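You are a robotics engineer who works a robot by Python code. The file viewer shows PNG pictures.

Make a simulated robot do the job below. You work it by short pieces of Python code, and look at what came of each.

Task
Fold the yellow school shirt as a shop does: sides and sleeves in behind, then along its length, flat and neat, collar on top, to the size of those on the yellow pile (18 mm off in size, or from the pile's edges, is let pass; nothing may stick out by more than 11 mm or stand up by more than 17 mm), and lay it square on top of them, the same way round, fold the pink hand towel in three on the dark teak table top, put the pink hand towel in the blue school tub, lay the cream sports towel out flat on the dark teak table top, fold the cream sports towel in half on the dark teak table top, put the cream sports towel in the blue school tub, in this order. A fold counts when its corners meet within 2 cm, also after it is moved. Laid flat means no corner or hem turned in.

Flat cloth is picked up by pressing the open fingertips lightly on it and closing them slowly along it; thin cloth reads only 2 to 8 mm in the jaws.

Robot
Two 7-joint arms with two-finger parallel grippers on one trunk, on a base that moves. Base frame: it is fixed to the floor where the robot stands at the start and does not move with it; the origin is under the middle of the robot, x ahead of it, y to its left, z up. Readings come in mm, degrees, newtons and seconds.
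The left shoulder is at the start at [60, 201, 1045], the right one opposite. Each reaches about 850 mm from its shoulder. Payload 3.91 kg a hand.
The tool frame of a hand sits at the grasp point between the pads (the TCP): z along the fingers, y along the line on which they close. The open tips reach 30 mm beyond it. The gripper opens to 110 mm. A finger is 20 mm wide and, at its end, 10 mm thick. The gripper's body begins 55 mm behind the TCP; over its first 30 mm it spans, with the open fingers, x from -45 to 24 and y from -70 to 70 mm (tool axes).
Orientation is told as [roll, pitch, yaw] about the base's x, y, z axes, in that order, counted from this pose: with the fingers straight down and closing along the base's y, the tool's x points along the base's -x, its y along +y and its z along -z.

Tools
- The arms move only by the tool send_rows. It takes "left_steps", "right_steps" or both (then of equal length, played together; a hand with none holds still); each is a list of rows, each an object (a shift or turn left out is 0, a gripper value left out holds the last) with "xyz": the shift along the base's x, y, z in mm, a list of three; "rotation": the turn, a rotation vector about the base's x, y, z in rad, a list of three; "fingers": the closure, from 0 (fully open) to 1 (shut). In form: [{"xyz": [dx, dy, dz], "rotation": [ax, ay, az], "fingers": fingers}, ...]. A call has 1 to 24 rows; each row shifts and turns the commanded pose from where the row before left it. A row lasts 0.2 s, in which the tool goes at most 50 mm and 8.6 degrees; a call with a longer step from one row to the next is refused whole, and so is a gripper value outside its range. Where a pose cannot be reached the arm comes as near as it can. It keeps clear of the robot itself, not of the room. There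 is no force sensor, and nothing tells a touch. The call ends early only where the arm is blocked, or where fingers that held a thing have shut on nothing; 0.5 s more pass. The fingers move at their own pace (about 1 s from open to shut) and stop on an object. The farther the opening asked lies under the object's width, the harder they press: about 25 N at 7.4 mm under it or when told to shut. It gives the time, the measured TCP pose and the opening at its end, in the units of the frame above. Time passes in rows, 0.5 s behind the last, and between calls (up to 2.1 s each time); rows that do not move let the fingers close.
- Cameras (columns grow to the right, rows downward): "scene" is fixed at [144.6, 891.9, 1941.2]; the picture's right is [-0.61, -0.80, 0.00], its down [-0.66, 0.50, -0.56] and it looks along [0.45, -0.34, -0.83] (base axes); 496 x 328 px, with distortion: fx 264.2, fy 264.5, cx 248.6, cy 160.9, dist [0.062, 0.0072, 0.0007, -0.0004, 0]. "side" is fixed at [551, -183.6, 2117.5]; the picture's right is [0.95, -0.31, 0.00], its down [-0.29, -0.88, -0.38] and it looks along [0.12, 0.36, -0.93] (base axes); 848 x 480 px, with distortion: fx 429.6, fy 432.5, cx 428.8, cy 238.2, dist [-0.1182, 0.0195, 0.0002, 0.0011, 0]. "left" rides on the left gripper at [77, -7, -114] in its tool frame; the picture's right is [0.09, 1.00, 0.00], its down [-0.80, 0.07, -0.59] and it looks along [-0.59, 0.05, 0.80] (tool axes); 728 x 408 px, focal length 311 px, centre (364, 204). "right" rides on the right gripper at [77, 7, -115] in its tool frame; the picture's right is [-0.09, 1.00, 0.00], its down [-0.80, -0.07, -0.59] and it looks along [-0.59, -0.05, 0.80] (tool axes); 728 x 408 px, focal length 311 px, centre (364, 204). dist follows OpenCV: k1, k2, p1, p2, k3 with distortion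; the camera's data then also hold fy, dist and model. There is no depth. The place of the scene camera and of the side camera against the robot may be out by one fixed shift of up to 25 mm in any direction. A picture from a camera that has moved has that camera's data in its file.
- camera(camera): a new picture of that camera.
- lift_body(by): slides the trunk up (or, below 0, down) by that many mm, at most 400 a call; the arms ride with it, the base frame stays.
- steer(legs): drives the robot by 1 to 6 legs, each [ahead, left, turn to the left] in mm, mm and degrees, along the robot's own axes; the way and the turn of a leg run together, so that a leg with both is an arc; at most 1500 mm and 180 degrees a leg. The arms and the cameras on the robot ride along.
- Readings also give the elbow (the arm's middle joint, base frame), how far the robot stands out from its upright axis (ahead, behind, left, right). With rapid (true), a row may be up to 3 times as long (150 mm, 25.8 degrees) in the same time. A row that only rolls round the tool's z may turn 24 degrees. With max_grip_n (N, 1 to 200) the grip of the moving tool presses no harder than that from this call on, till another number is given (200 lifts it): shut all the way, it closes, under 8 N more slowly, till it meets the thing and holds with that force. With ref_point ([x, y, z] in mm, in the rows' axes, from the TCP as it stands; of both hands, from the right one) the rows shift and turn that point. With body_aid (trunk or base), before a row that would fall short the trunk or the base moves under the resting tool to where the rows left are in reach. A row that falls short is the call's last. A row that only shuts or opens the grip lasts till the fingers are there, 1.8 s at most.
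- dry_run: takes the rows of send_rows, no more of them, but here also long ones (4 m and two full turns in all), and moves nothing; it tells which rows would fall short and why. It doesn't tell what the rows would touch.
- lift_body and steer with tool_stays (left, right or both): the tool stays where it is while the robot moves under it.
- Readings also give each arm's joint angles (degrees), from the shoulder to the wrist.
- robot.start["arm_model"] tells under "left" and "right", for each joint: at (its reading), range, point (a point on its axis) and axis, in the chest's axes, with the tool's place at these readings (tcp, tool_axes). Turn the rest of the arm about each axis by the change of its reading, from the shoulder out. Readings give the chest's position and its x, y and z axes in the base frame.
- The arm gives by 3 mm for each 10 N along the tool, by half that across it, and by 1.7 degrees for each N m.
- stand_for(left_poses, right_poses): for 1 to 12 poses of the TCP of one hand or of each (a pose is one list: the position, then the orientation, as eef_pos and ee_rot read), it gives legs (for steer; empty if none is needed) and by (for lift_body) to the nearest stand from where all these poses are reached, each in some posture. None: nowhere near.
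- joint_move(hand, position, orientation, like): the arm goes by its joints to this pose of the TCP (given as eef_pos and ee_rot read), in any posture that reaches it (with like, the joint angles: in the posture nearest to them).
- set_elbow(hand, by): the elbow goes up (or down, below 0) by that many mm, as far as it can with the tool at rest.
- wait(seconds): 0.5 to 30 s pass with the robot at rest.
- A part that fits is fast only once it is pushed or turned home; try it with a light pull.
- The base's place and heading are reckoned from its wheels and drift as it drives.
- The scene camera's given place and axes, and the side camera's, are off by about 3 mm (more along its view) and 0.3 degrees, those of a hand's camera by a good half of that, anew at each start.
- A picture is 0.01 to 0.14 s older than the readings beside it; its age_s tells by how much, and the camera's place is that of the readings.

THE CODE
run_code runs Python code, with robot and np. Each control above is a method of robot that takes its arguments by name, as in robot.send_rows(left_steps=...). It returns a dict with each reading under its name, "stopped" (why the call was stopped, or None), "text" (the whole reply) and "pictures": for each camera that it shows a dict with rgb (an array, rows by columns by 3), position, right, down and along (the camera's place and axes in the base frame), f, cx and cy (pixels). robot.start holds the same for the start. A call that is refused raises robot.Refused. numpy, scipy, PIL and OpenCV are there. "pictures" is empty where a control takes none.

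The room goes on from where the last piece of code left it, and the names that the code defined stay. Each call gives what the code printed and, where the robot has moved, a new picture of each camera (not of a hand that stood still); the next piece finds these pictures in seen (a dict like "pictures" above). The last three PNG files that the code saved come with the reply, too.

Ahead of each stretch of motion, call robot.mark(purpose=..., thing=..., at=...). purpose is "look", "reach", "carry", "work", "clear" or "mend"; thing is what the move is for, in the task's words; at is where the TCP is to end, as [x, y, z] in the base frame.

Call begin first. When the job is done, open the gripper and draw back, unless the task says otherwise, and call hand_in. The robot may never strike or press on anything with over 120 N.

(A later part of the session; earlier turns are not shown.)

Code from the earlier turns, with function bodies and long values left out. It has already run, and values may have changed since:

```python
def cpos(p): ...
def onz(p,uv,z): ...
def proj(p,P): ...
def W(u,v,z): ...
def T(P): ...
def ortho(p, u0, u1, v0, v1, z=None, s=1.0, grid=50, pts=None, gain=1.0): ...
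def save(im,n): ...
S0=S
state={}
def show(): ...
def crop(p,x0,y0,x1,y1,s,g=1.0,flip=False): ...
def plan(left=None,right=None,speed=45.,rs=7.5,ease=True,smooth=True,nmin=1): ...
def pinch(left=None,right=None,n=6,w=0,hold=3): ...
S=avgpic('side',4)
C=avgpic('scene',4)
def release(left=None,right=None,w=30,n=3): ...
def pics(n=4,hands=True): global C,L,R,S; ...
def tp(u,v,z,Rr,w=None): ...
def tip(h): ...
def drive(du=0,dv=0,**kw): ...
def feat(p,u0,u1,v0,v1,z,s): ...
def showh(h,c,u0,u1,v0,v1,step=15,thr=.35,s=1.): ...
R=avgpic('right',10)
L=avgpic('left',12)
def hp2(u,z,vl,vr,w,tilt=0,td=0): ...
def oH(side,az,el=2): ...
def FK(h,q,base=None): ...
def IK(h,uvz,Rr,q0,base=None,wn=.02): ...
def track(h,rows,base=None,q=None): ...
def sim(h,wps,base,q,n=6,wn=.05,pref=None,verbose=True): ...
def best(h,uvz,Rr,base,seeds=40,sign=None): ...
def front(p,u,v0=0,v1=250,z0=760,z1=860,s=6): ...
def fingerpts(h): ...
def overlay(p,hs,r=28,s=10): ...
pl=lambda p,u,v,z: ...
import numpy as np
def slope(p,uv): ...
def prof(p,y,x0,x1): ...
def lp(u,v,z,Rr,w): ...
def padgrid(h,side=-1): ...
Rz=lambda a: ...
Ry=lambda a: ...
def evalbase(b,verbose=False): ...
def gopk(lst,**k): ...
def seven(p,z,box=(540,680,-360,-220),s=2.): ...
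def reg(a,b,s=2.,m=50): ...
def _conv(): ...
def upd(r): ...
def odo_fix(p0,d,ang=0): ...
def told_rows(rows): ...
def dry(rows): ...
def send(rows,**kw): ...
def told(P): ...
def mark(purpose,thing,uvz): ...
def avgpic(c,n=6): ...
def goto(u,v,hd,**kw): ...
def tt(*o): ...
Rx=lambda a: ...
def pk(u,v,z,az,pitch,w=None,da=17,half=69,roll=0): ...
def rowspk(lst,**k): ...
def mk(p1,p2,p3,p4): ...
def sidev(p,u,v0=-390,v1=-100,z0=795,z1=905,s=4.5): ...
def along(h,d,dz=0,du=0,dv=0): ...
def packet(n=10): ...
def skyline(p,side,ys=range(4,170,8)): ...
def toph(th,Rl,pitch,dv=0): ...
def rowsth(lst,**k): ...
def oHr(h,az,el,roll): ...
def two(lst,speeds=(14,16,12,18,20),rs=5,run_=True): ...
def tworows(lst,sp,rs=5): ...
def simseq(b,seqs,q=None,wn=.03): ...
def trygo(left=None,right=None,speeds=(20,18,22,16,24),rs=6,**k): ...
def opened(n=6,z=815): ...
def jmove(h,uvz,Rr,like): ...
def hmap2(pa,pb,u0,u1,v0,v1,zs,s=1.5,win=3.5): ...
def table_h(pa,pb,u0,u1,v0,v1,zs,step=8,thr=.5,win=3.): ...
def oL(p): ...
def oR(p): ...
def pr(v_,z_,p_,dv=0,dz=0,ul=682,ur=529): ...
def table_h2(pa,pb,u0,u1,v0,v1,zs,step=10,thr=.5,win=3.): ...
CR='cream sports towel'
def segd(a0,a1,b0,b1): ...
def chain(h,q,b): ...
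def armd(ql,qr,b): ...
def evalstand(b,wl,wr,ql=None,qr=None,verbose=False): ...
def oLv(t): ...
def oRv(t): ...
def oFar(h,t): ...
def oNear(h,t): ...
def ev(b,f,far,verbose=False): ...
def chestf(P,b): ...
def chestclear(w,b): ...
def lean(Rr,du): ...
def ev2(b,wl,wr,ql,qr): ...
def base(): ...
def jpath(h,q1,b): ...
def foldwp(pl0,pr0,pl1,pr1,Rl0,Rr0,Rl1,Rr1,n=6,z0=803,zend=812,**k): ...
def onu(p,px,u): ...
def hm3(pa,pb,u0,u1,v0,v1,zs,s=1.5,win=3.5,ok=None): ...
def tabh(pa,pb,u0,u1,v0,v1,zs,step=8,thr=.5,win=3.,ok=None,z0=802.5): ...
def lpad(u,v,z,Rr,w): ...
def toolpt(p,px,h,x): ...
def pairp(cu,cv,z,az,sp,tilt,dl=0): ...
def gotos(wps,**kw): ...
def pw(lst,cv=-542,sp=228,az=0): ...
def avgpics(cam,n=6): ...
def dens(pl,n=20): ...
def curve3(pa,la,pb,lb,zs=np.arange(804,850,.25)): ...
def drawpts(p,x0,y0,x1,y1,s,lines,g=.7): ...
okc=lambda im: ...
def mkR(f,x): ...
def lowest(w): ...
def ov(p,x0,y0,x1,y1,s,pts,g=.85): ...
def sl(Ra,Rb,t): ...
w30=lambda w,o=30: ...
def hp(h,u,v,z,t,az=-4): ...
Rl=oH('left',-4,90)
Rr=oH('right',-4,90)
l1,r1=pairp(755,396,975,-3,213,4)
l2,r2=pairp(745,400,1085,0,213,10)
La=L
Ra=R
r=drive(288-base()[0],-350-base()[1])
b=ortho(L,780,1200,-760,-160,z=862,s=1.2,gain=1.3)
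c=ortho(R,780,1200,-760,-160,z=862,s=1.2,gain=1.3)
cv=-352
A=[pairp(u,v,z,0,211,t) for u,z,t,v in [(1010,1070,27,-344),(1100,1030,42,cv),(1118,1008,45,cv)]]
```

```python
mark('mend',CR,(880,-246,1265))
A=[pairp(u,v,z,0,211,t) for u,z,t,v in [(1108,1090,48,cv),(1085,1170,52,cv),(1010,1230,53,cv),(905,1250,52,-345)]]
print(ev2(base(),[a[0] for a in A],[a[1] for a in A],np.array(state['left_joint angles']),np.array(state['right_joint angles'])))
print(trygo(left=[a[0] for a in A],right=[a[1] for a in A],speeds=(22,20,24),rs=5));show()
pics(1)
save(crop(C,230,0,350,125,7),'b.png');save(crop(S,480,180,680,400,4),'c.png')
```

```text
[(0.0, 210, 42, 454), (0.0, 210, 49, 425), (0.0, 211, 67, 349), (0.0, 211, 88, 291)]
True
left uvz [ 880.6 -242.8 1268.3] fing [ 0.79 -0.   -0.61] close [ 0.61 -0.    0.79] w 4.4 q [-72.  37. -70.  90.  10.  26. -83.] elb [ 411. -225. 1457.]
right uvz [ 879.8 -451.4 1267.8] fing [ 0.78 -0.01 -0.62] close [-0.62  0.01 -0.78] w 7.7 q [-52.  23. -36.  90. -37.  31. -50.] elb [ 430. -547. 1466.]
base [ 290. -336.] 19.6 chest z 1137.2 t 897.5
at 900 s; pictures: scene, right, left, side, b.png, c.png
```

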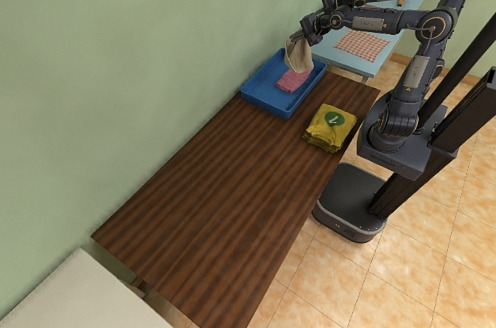

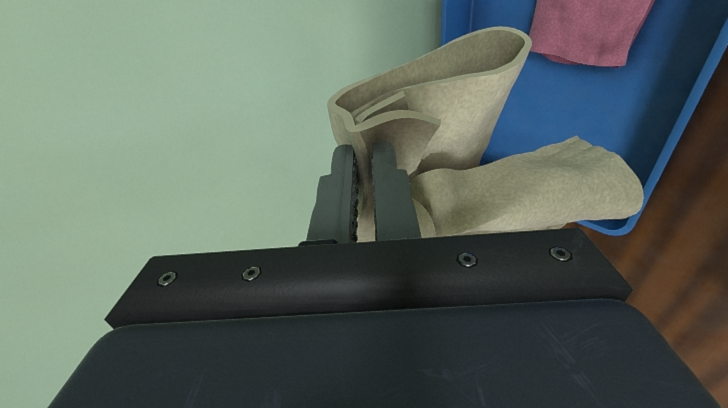

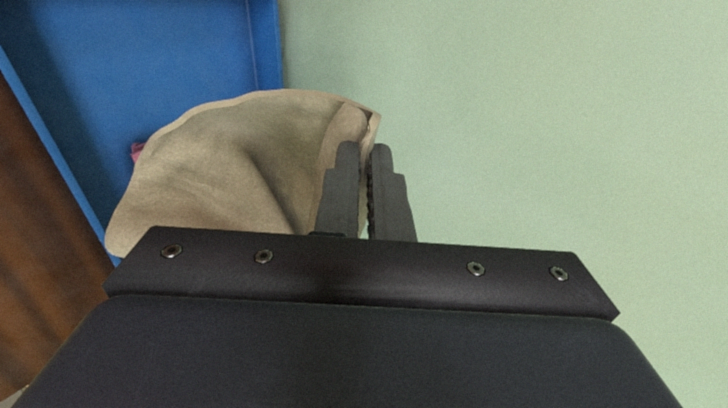

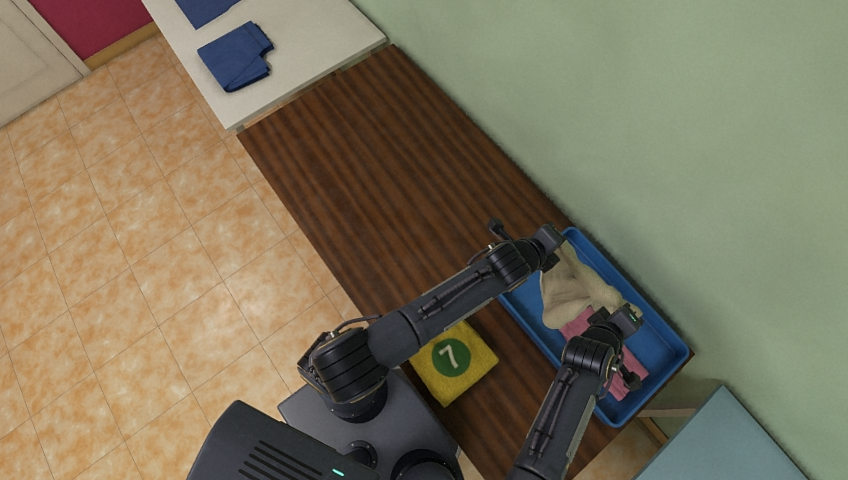

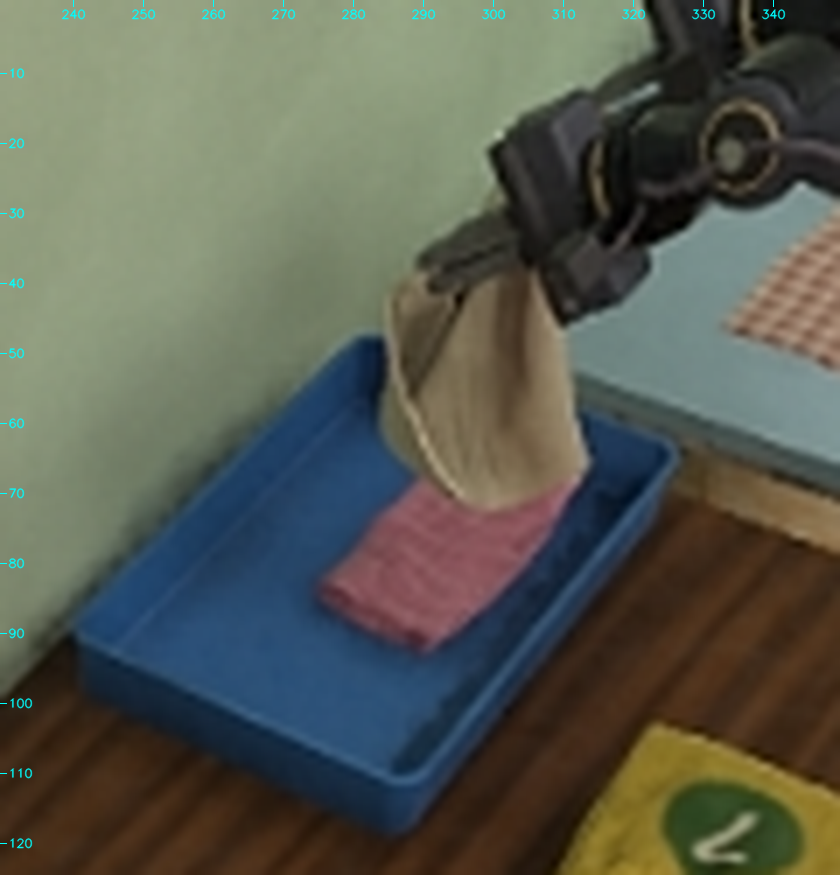

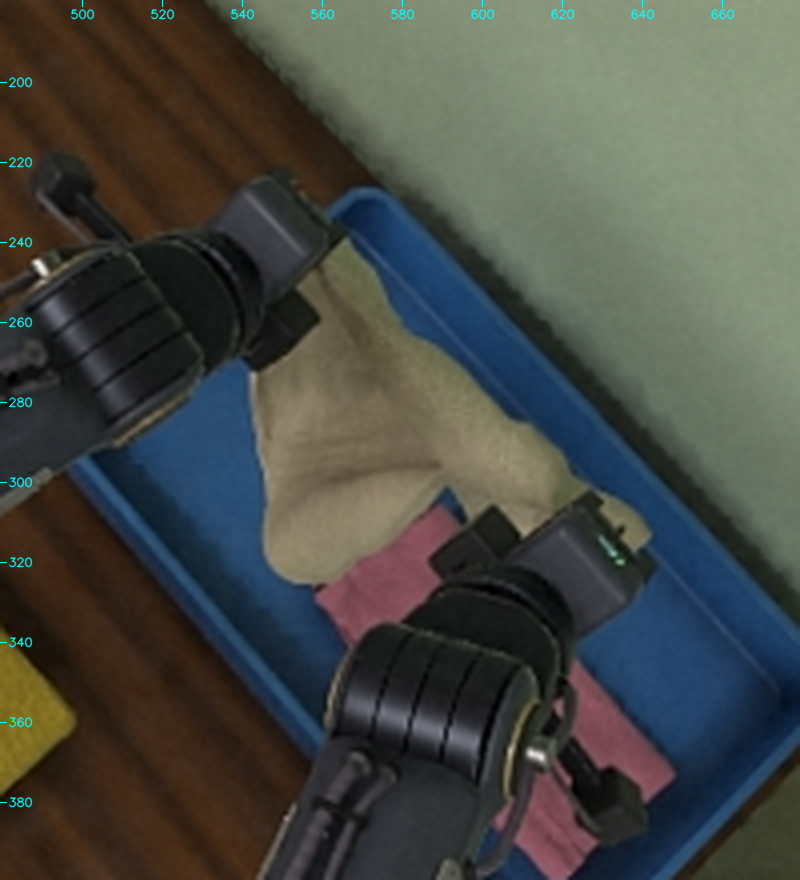

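```python
print(tt((S,(554,323)),(C,(311,67))),tt((R,(577,136.5)),(S,(570,320))))
r=drive(-70-base()[0],200-base()[1]);print(r.get('stopped'),base());show()
pics(1)
save(crop(C,220,60,400,220,5),'b.png');save(crop(S,280,110,440,270,5),'c.png')
```

```text
(array([ 828.3, -379.3, 1047.4]), [9.3, 9.3]) (array([ 876.1, -399.2, 1041.3]), [1.5, 1.5])
None (-73.50696042656945, 204.87762633057096, 1135, 0.5)
left uvz [ 517.7  301.  1268.4] fing [ 0.79  0.   -0.61] close [0.61 0.   0.79] w 4.4 q [-72.  37. -70.  90.  10.  26. -83.] elb [  47.  317. 1457.]
right uvz [ 517.6   92.4 1267.9] fing [ 0.78 -0.01 -0.62] close [-0.62  0.01 -0.78] w 7.7 q [-52.  23. -36.  90. -37.  31. -50.] elb [  67.   -5. 1466.]
base [-74. 205.] 20.0 chest z 1137.2 t 906.4
at 908 s; pictures: scene, right, left, side, b.png, c.png
```

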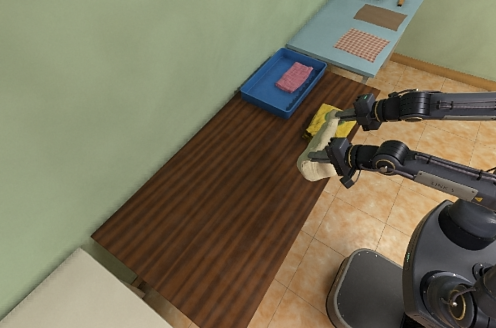

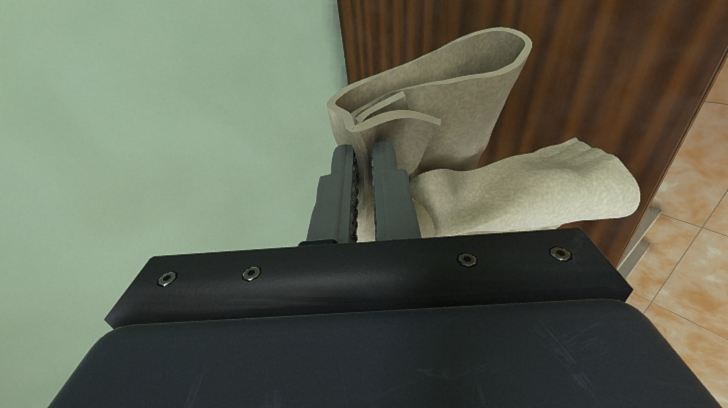

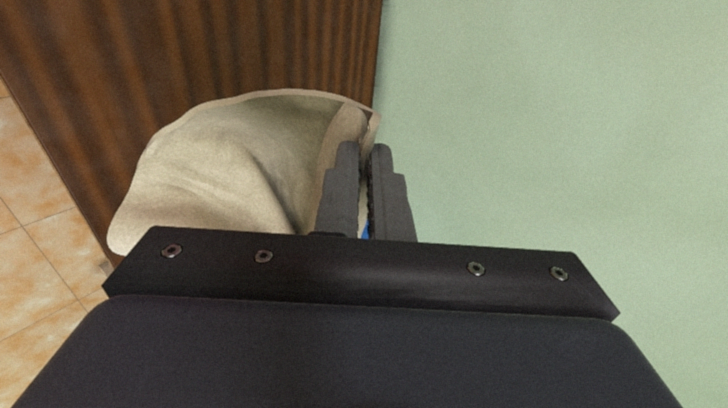

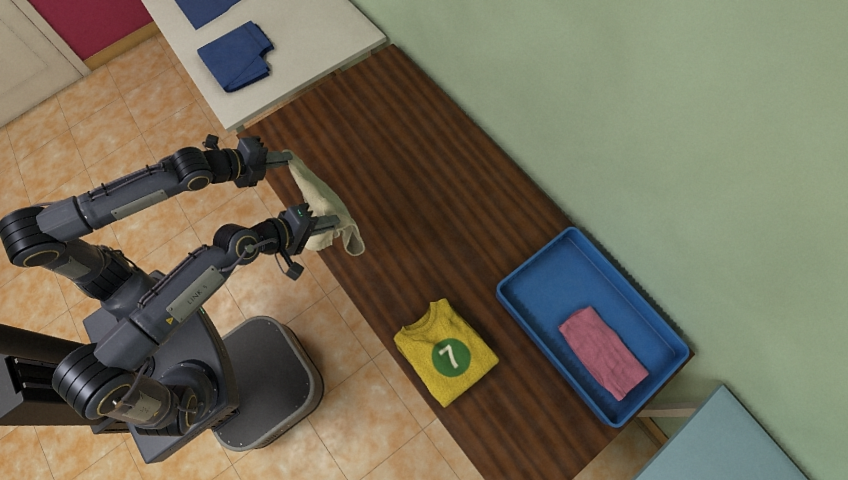

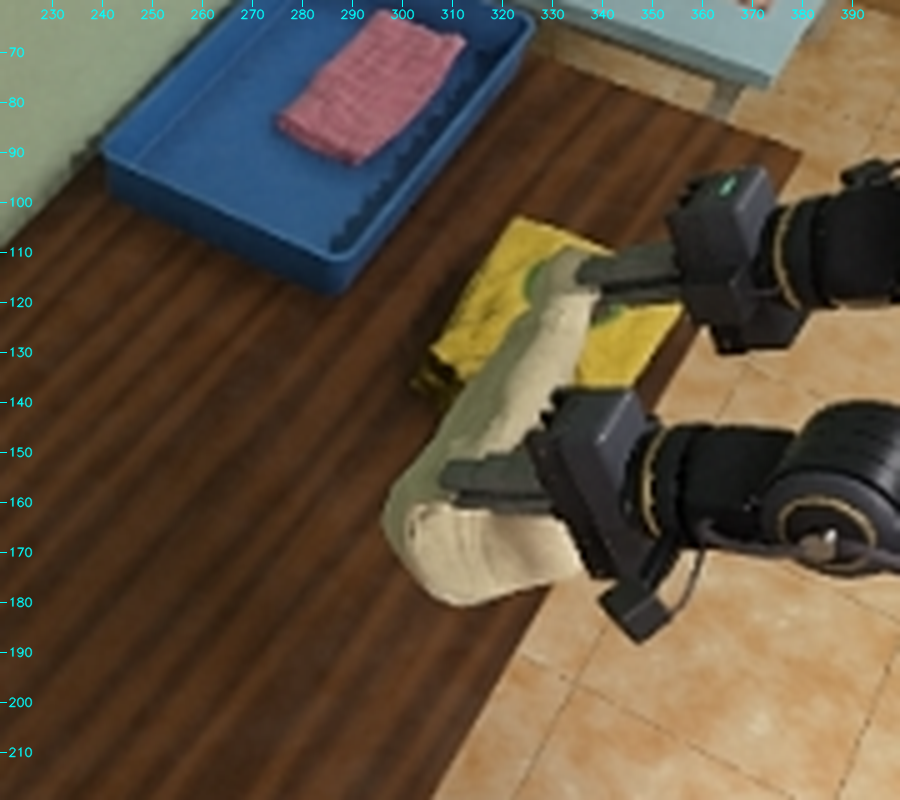

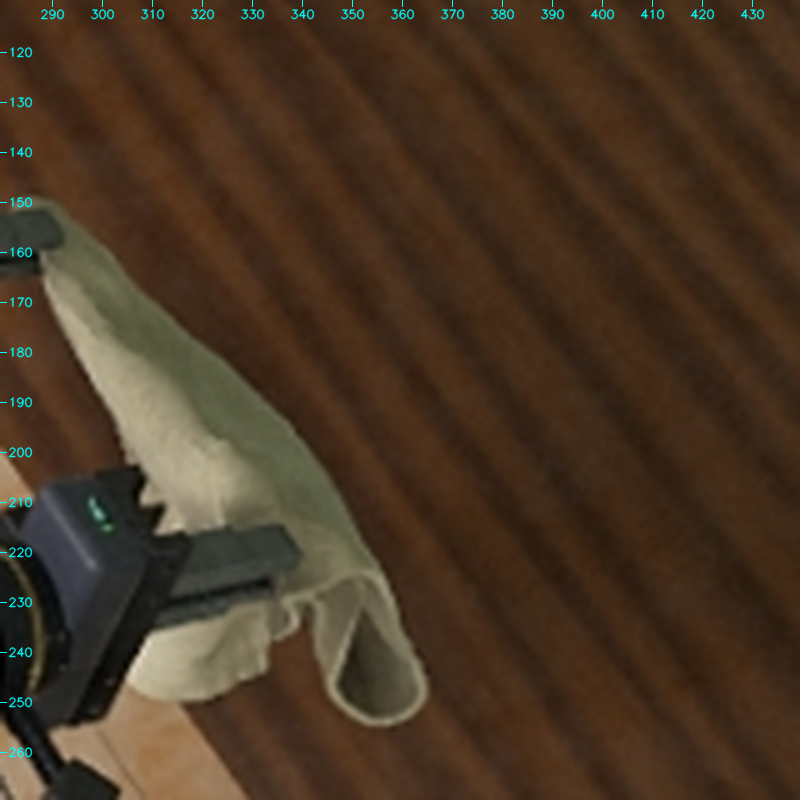

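```python
import inspect
pics(1)
show()
print(base())
save(S['rgb'] if isinstance(S,dict) else S,'a.png')
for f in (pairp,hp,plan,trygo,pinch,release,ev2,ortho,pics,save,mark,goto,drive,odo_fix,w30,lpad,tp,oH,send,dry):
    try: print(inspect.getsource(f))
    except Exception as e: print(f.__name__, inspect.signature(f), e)
```

```text
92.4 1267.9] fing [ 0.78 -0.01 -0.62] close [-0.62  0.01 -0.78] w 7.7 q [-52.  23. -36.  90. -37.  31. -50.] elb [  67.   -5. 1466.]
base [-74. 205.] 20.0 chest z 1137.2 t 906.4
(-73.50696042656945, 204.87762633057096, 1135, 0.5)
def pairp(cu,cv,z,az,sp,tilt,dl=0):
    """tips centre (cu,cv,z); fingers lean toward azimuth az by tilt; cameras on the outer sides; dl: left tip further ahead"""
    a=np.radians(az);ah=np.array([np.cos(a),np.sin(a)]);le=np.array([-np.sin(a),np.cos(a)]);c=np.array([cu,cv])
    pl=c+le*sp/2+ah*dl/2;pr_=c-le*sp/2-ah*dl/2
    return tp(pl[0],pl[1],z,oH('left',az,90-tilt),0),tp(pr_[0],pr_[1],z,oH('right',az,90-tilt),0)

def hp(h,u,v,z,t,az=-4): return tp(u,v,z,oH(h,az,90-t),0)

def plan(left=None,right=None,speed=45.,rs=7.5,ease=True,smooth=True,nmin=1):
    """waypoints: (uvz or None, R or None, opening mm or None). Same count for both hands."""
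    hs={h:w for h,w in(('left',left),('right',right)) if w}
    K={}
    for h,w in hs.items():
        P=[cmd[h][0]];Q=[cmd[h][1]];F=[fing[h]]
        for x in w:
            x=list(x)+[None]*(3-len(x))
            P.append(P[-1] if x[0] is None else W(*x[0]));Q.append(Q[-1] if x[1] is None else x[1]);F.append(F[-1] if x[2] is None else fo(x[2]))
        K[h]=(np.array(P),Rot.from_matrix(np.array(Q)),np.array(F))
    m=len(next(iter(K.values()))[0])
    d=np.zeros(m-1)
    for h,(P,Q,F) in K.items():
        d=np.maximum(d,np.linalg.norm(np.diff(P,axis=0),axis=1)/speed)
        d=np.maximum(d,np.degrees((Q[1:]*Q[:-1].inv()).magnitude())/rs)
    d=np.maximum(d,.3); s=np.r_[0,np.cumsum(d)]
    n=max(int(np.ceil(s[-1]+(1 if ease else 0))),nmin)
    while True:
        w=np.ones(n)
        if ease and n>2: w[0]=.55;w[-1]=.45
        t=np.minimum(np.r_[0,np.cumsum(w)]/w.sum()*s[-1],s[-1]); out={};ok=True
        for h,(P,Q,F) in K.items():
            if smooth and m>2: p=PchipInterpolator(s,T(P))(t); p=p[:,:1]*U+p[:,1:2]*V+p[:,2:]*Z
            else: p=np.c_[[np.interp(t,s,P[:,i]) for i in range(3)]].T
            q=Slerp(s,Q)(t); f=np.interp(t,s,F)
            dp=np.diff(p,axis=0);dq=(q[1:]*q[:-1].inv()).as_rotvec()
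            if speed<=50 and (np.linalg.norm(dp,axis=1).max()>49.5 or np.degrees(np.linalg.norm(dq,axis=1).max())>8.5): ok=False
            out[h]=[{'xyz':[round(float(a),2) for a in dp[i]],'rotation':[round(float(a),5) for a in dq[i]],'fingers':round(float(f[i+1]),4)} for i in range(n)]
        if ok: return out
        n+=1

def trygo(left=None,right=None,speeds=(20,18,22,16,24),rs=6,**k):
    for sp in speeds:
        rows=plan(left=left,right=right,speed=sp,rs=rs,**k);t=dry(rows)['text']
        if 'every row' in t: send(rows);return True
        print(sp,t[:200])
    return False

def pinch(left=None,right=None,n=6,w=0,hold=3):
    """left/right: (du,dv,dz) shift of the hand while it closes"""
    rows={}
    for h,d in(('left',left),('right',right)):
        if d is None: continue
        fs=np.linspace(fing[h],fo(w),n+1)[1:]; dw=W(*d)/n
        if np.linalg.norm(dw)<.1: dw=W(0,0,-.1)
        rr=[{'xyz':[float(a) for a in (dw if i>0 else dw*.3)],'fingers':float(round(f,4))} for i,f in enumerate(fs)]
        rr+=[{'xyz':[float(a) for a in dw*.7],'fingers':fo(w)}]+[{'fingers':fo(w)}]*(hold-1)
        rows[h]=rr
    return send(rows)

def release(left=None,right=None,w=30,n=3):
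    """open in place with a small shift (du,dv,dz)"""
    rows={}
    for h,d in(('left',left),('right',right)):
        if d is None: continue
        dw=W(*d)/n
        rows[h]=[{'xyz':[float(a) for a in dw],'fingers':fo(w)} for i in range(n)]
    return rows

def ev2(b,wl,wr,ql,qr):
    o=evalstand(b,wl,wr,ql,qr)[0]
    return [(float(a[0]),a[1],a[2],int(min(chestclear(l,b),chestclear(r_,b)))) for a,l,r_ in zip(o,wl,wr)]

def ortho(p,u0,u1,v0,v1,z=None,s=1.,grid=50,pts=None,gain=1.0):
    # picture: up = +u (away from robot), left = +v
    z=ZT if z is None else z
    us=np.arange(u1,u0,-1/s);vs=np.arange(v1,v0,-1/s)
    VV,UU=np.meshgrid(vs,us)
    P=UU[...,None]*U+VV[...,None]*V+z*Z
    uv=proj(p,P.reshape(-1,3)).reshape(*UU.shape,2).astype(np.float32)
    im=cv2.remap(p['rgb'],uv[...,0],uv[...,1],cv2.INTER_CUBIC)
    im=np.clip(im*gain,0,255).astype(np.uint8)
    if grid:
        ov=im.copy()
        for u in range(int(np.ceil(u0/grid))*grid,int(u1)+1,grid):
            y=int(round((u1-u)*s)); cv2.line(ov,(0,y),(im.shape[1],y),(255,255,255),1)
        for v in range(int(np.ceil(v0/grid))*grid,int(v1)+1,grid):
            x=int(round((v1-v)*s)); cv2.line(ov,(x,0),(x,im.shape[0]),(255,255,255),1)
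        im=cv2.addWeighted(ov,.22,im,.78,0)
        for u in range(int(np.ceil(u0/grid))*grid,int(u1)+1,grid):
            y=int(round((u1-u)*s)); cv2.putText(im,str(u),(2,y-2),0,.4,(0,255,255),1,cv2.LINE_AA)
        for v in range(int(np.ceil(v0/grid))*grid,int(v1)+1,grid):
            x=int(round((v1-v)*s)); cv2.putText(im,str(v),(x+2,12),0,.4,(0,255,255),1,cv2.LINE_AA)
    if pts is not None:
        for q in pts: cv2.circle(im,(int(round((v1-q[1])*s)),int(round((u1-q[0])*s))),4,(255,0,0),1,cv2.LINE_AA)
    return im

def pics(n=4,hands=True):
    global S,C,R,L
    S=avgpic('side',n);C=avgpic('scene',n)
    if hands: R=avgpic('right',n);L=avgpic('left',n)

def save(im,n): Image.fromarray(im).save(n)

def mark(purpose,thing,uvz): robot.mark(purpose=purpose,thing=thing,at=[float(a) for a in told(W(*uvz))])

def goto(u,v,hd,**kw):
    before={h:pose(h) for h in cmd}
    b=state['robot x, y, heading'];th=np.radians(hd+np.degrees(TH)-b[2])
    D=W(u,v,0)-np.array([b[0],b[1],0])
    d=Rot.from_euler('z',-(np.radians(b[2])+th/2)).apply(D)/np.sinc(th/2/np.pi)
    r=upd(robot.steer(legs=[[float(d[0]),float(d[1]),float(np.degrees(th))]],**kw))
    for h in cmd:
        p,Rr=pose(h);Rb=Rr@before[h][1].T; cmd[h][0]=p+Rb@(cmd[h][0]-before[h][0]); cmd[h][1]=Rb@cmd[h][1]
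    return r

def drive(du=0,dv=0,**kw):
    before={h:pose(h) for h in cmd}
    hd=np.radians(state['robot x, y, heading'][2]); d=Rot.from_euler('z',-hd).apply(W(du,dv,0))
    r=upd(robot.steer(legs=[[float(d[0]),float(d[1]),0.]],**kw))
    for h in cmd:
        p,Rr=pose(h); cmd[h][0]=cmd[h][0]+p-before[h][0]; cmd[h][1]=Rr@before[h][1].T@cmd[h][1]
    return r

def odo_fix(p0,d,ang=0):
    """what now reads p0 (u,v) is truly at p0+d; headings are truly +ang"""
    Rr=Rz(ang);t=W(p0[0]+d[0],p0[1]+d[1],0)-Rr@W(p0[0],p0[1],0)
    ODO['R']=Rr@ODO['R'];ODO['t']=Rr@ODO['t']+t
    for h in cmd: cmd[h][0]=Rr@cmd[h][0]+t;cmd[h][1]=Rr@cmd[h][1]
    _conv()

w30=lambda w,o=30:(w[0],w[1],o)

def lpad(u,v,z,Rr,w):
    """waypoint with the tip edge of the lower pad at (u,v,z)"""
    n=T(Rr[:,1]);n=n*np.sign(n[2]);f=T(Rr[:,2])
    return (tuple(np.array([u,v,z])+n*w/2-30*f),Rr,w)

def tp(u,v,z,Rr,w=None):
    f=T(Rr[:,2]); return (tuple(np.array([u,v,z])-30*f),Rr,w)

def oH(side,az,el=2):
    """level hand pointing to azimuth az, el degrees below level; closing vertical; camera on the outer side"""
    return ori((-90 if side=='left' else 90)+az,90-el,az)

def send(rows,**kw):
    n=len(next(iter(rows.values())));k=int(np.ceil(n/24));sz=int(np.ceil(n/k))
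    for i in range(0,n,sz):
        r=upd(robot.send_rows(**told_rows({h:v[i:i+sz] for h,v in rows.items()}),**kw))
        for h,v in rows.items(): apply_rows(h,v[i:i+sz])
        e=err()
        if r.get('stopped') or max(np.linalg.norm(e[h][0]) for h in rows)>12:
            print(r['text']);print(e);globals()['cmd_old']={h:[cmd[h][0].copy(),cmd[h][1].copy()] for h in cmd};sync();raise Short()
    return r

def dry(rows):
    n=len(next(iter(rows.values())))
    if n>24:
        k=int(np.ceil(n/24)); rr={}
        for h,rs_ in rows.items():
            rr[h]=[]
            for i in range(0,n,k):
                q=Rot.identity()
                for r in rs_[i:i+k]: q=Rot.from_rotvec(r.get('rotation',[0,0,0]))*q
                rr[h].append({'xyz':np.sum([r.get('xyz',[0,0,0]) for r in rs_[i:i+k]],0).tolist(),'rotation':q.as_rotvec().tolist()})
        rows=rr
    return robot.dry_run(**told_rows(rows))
at 908 s; pictures: a.png
```

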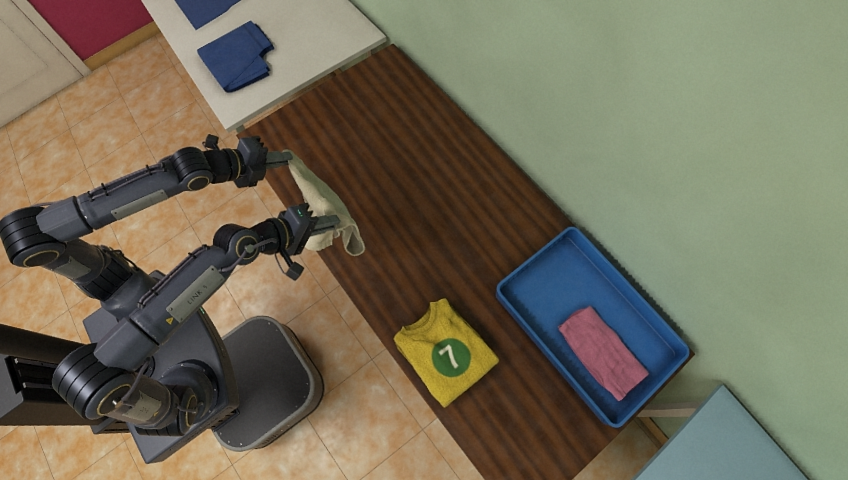

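```python
pics(4)
a=crop(S,220,110,420,310,4,0.9)
b=crop(C,150,100,400,300,4,0.9)
print(a.shape,b.shape)
save(np.hstack([a,b]),'a.png')
save(np.vstack([L['rgb'],R['rgb']]).astype(np.uint8),'b.png')
print(tip('left'),tip('right'))
```

```text
(800, 800, 3) (800, 1000, 3)
[ 542.09  304.32 1250.1 ] [ 542.85   93.37 1250.11]
at 908 s; pictures: a.png, b.png
```

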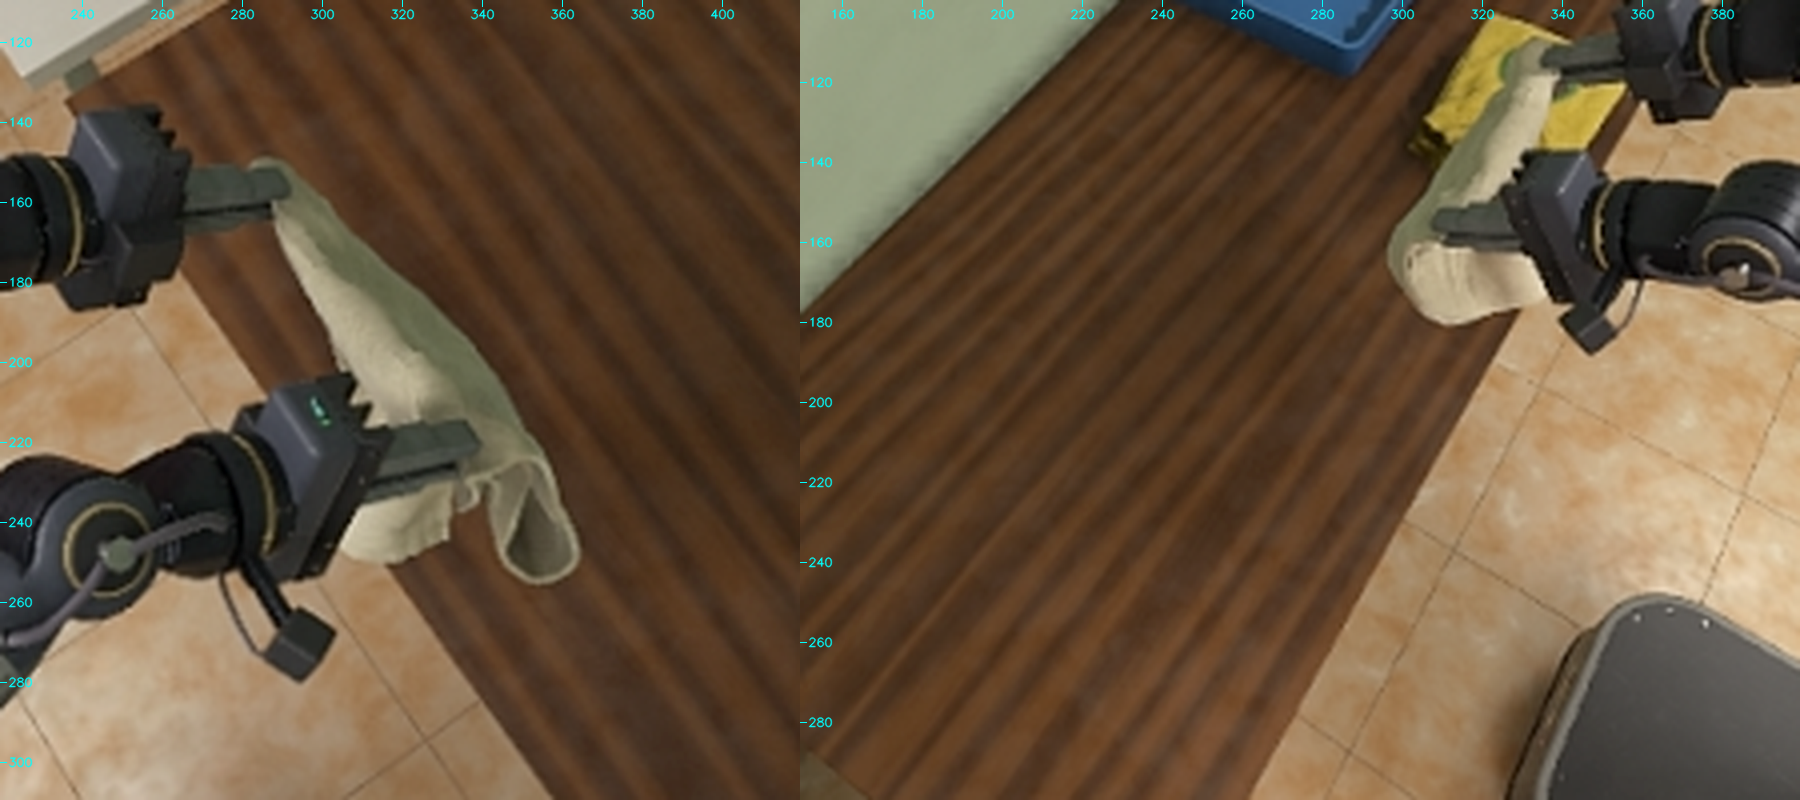

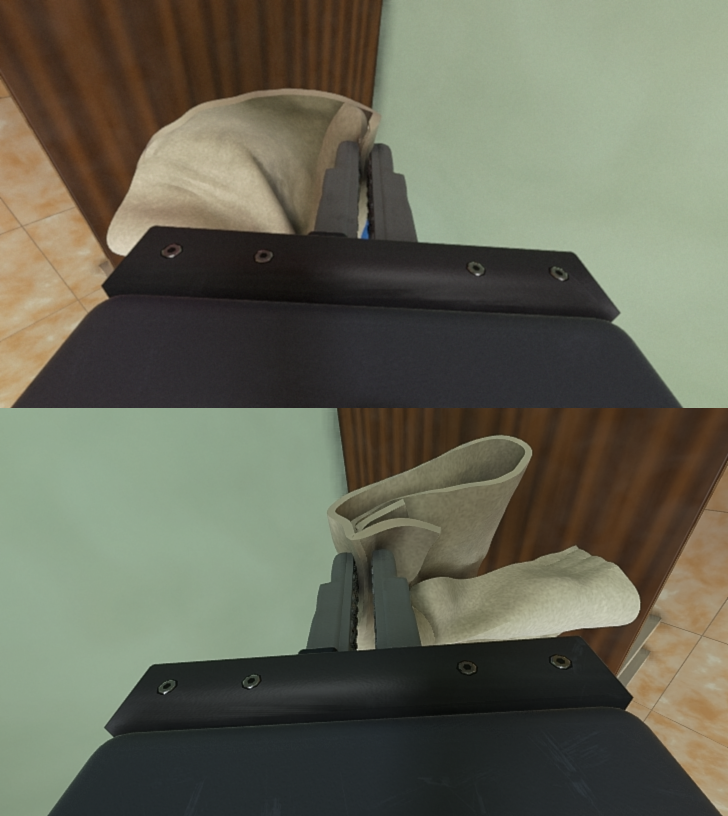

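```python
a=ortho(L,400,900,-150,500,802,1.2);b=ortho(R,400,900,-150,500,802,1.2)
save(np.hstack([a,b]),'a.png')
for h,p in(('left',L),('right',R)):
    print(h,T(cpos(p)))
# fingertips in S
for h in('left','right'): print(h,proj(S,W(*tip(h))[None]),proj(C,W(*tip(h))[None]))
print(T(onz(L,(108,265),802)),T(onz(L,(0,100),802)),T(onz(R,(728,105),802)),T(onz(R,(655,215),802)))
wp=[pairp(700,198,1190,0,211,50),pairp(800,198,1100,0,211,50),pairp(720,198,930,0,211,48),pairp(620,198,850,0,211,46),pairp(530,198,818,0,211,45)]
wl=[w[0] for w in wp];wr=[w[1] for w in wp]
print(state.keys())
print(dry(plan(left=wl,right=wr,speed=30))['text'][:400])
```

```text
left [ 423.06  377.28 1332.1 ]
right [ 422.83   16.17 1333.2 ]
left [[285.43 154.27]] [[308.12 158.08]]
right [[332.98 217.96]] [[335.22 116.01]]
[466.7  -50.27 802.  ] [457.86 228.19 802.  ] [447.89 171.49 802.  ] [455.77 334.44 802.  ]
dict_keys(['stopped', 'time', 'left_eef_pos', 'left_ee_rot', 'left_grip_width', 'left_joint angles', 'left_elbow', 'right_eef_pos', 'right_ee_rot', 'right_grip_width', 'right_joint angles', 'right_elbow', 'trunk travel left (down, up)', 'robot x, y, heading', 'stands out', 'chest position', 'chest axes', 'arm_model', "left joints allow a turn about the tool's z of", "right joints allow a turn about the tool's z of", 'cut short', 'stopped in row 10 (left hand)', 'stopped in row 7 (right hand)', 'stopped in leg 1'])
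every row is in reach
at 908 s; pictures: scene, side, a.png
```

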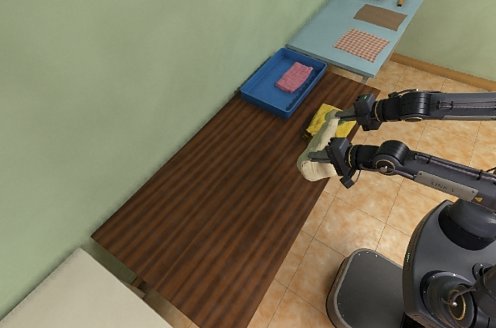

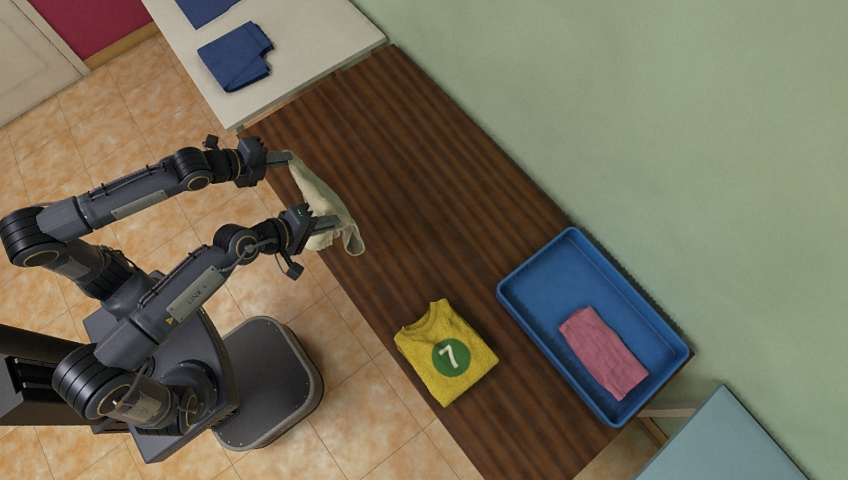

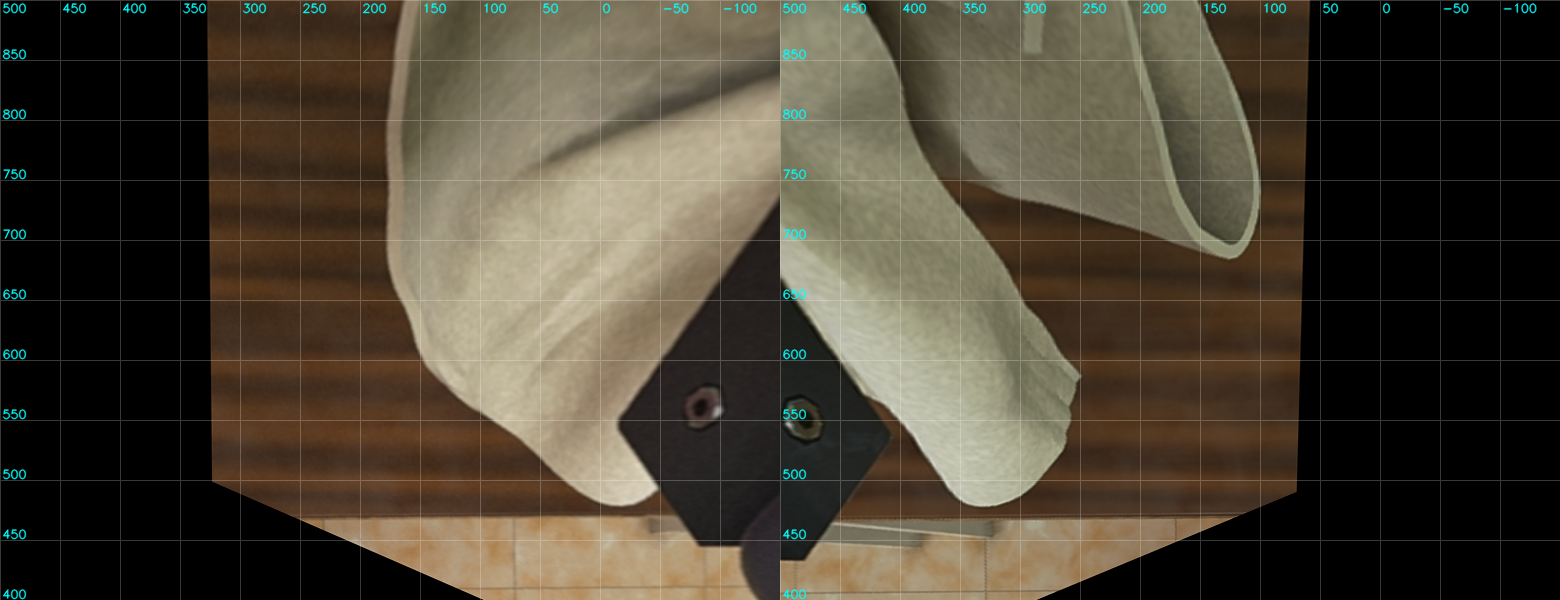

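```python
odo_fix((470,200),(5,0),0)
ql=np.array(state['left_joint angles'],float);qr=np.array(state['right_joint angles'],float)
wp=[pairp(700,198,1195,0,211,50),pairp(830,198,1100,0,211,50),pairp(770,198,960,0,211,48),pairp(660,198,865,0,211,46),pairp(540,198,822,0,211,45)]
wl=[w[0] for w in wp];wr=[w[1] for w in wp]
print(ev2(base(),wl,wr,ql,qr))
mark('mend',CR,(540,198,830))
print(trygo(left=wl,right=wr,speeds=(32,28,24)))
show();pics(3)
a=ortho(S,400,950,-100,500,806,1.4);b=ortho(C,400,950,-100,500,806,1.4)
save(np.hstack([a,b]),'a.png')
```

```text
[(0.0, 210, 53, 404), (24.3, 216, 3, 533), (0.0, 210, 37, 477), (0.0, 196, 72, 370), (0.0, 142, 98, 252)]
32 left hand would fall short: row 5, 6 (row 5: joint 4 at its end (1 is at the shoulder); short by 33.0 mm and 0.0 degrees; another posture of the arm reaches the last pose; with body_aid the robot look
28 left hand would fall short: row 5, 6, 7 (row 5: joint 4 at its end (1 is at the shoulder); short by 7.0 mm and 0.0 degrees; another posture of the arm reaches the last pose; with body_aid the robot lo
24 left hand would fall short: row 6, 7, 8 (row 6: joint 4 at its end (1 is at the shoulder); short by 11.0 mm and 0.0 degrees; another posture of the arm reaches the last pose; with body_aid the robot l
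False
left uvz [ 522.7  301.  1268.4] fing [ 0.79  0.   -0.61] close [0.61 0.   0.79] w 4.4 q [-72.  37. -70.  90.  10.  26. -83.] elb [  52.  317. 1457.]
right uvz [ 522.6   92.3 1267.9] fing [ 0.78 -0.01 -0.62] close [-0.62  0.01 -0.78] w 7.7 q [-52.  23. -36.  90. -37.  31. -50.] elb [  72.   -5. 1466.]
base [-69. 205.] 20.0 chest z 1137.2 t 906.4
at 908 s; pictures: scene, side, a.png
```

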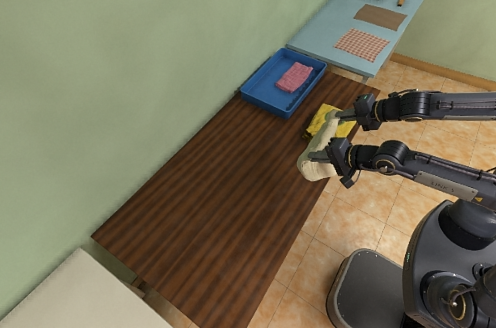

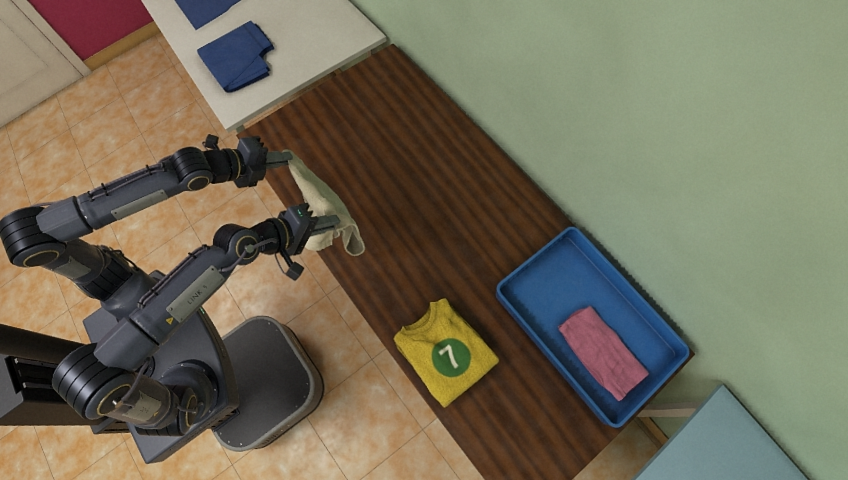

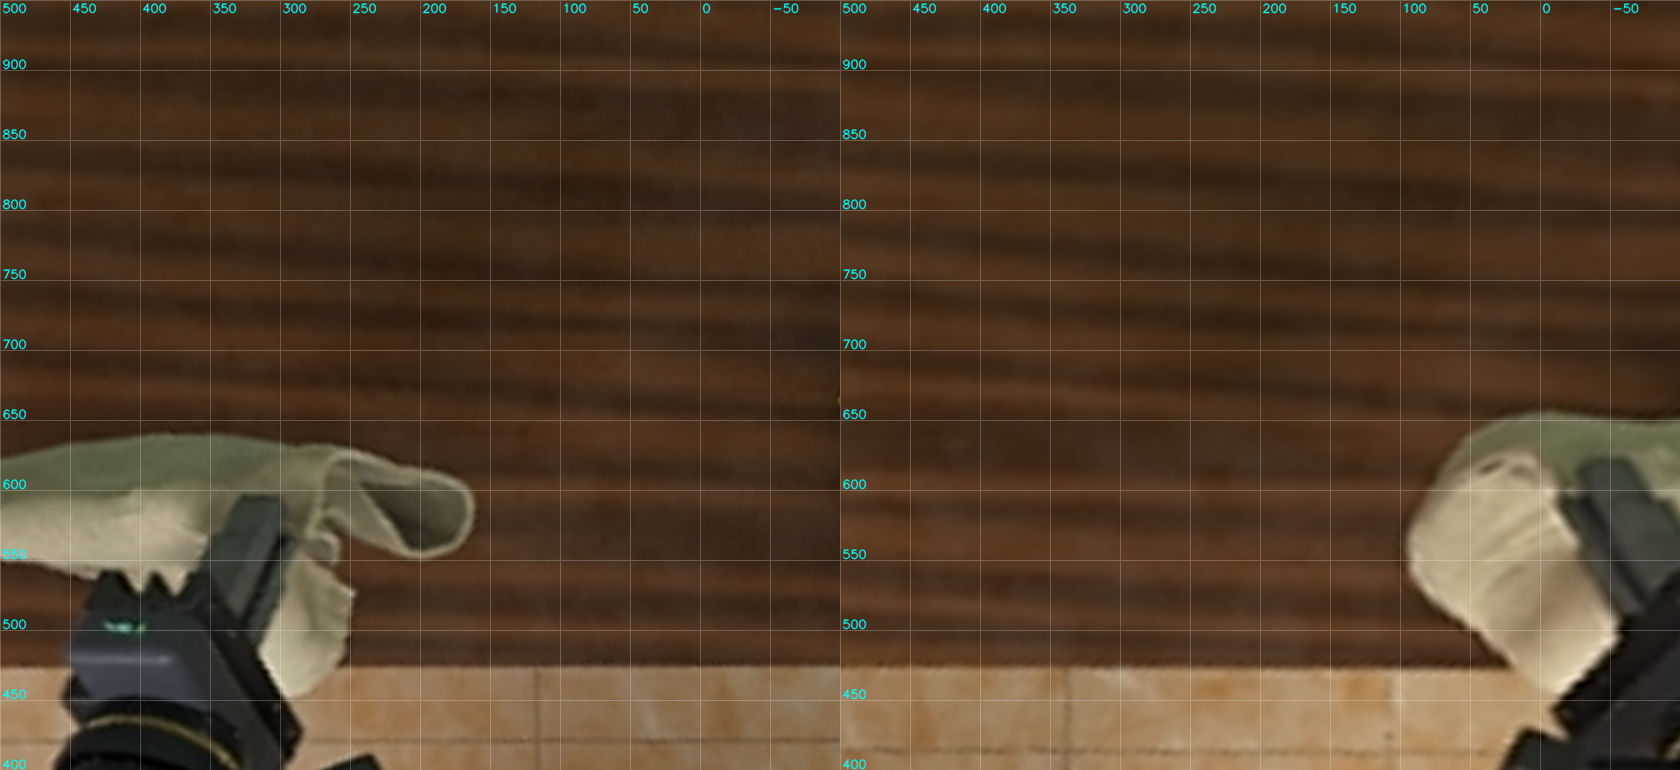

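```python
wp=[pairp(690,198,1195,0,211,52),pairp(795,198,1090,0,211,54),pairp(760,198,965,0,211,50),pairp(655,198,868,0,211,47),pairp(535,198,822,0,211,45)]
wl=[w[0] for w in wp];wr=[w[1] for w in wp]
print(ev2(base(),wl,wr,ql,qr))
mark('mend',CR,(514,198,843))
ok=trygo(left=wl,right=wr,speeds=(32,28,24));print(ok)
show();pics(3)
a=ortho(S,400,950,-100,500,806,1.4);b=ortho(C,400,950,-100,500,806,1.4)
save(np.hstack([a,b]),'a.png')
```

```text
[(0.0, 210, 59, 391), (0.0, 211, 27, 493), (0.0, 210, 45, 464), (0.0, 187, 74, 363), (0.0, 131, 99, 247)]
True
left uvz [513.3 301.5 842. ] fing [ 0.71 -0.   -0.7 ] close [ 0.7  -0.    0.71] w 4.4 q [-28.  72. -26. 100.  18. -28. -90.] elb [ 274.  302. 1286.]
right uvz [512.7  91.5 842.6] fing [ 0.7  -0.01 -0.71] close [-0.71  0.01 -0.7 ] w 7.5 q [-40.  80. -45. 102.  -6. -27. -49.] elb [ 248.  188. 1263.]
base [-69. 205.] 19.9 chest z 1137.4 t 913.8
at 914 s; pictures: scene, right, left, side, a.png
```

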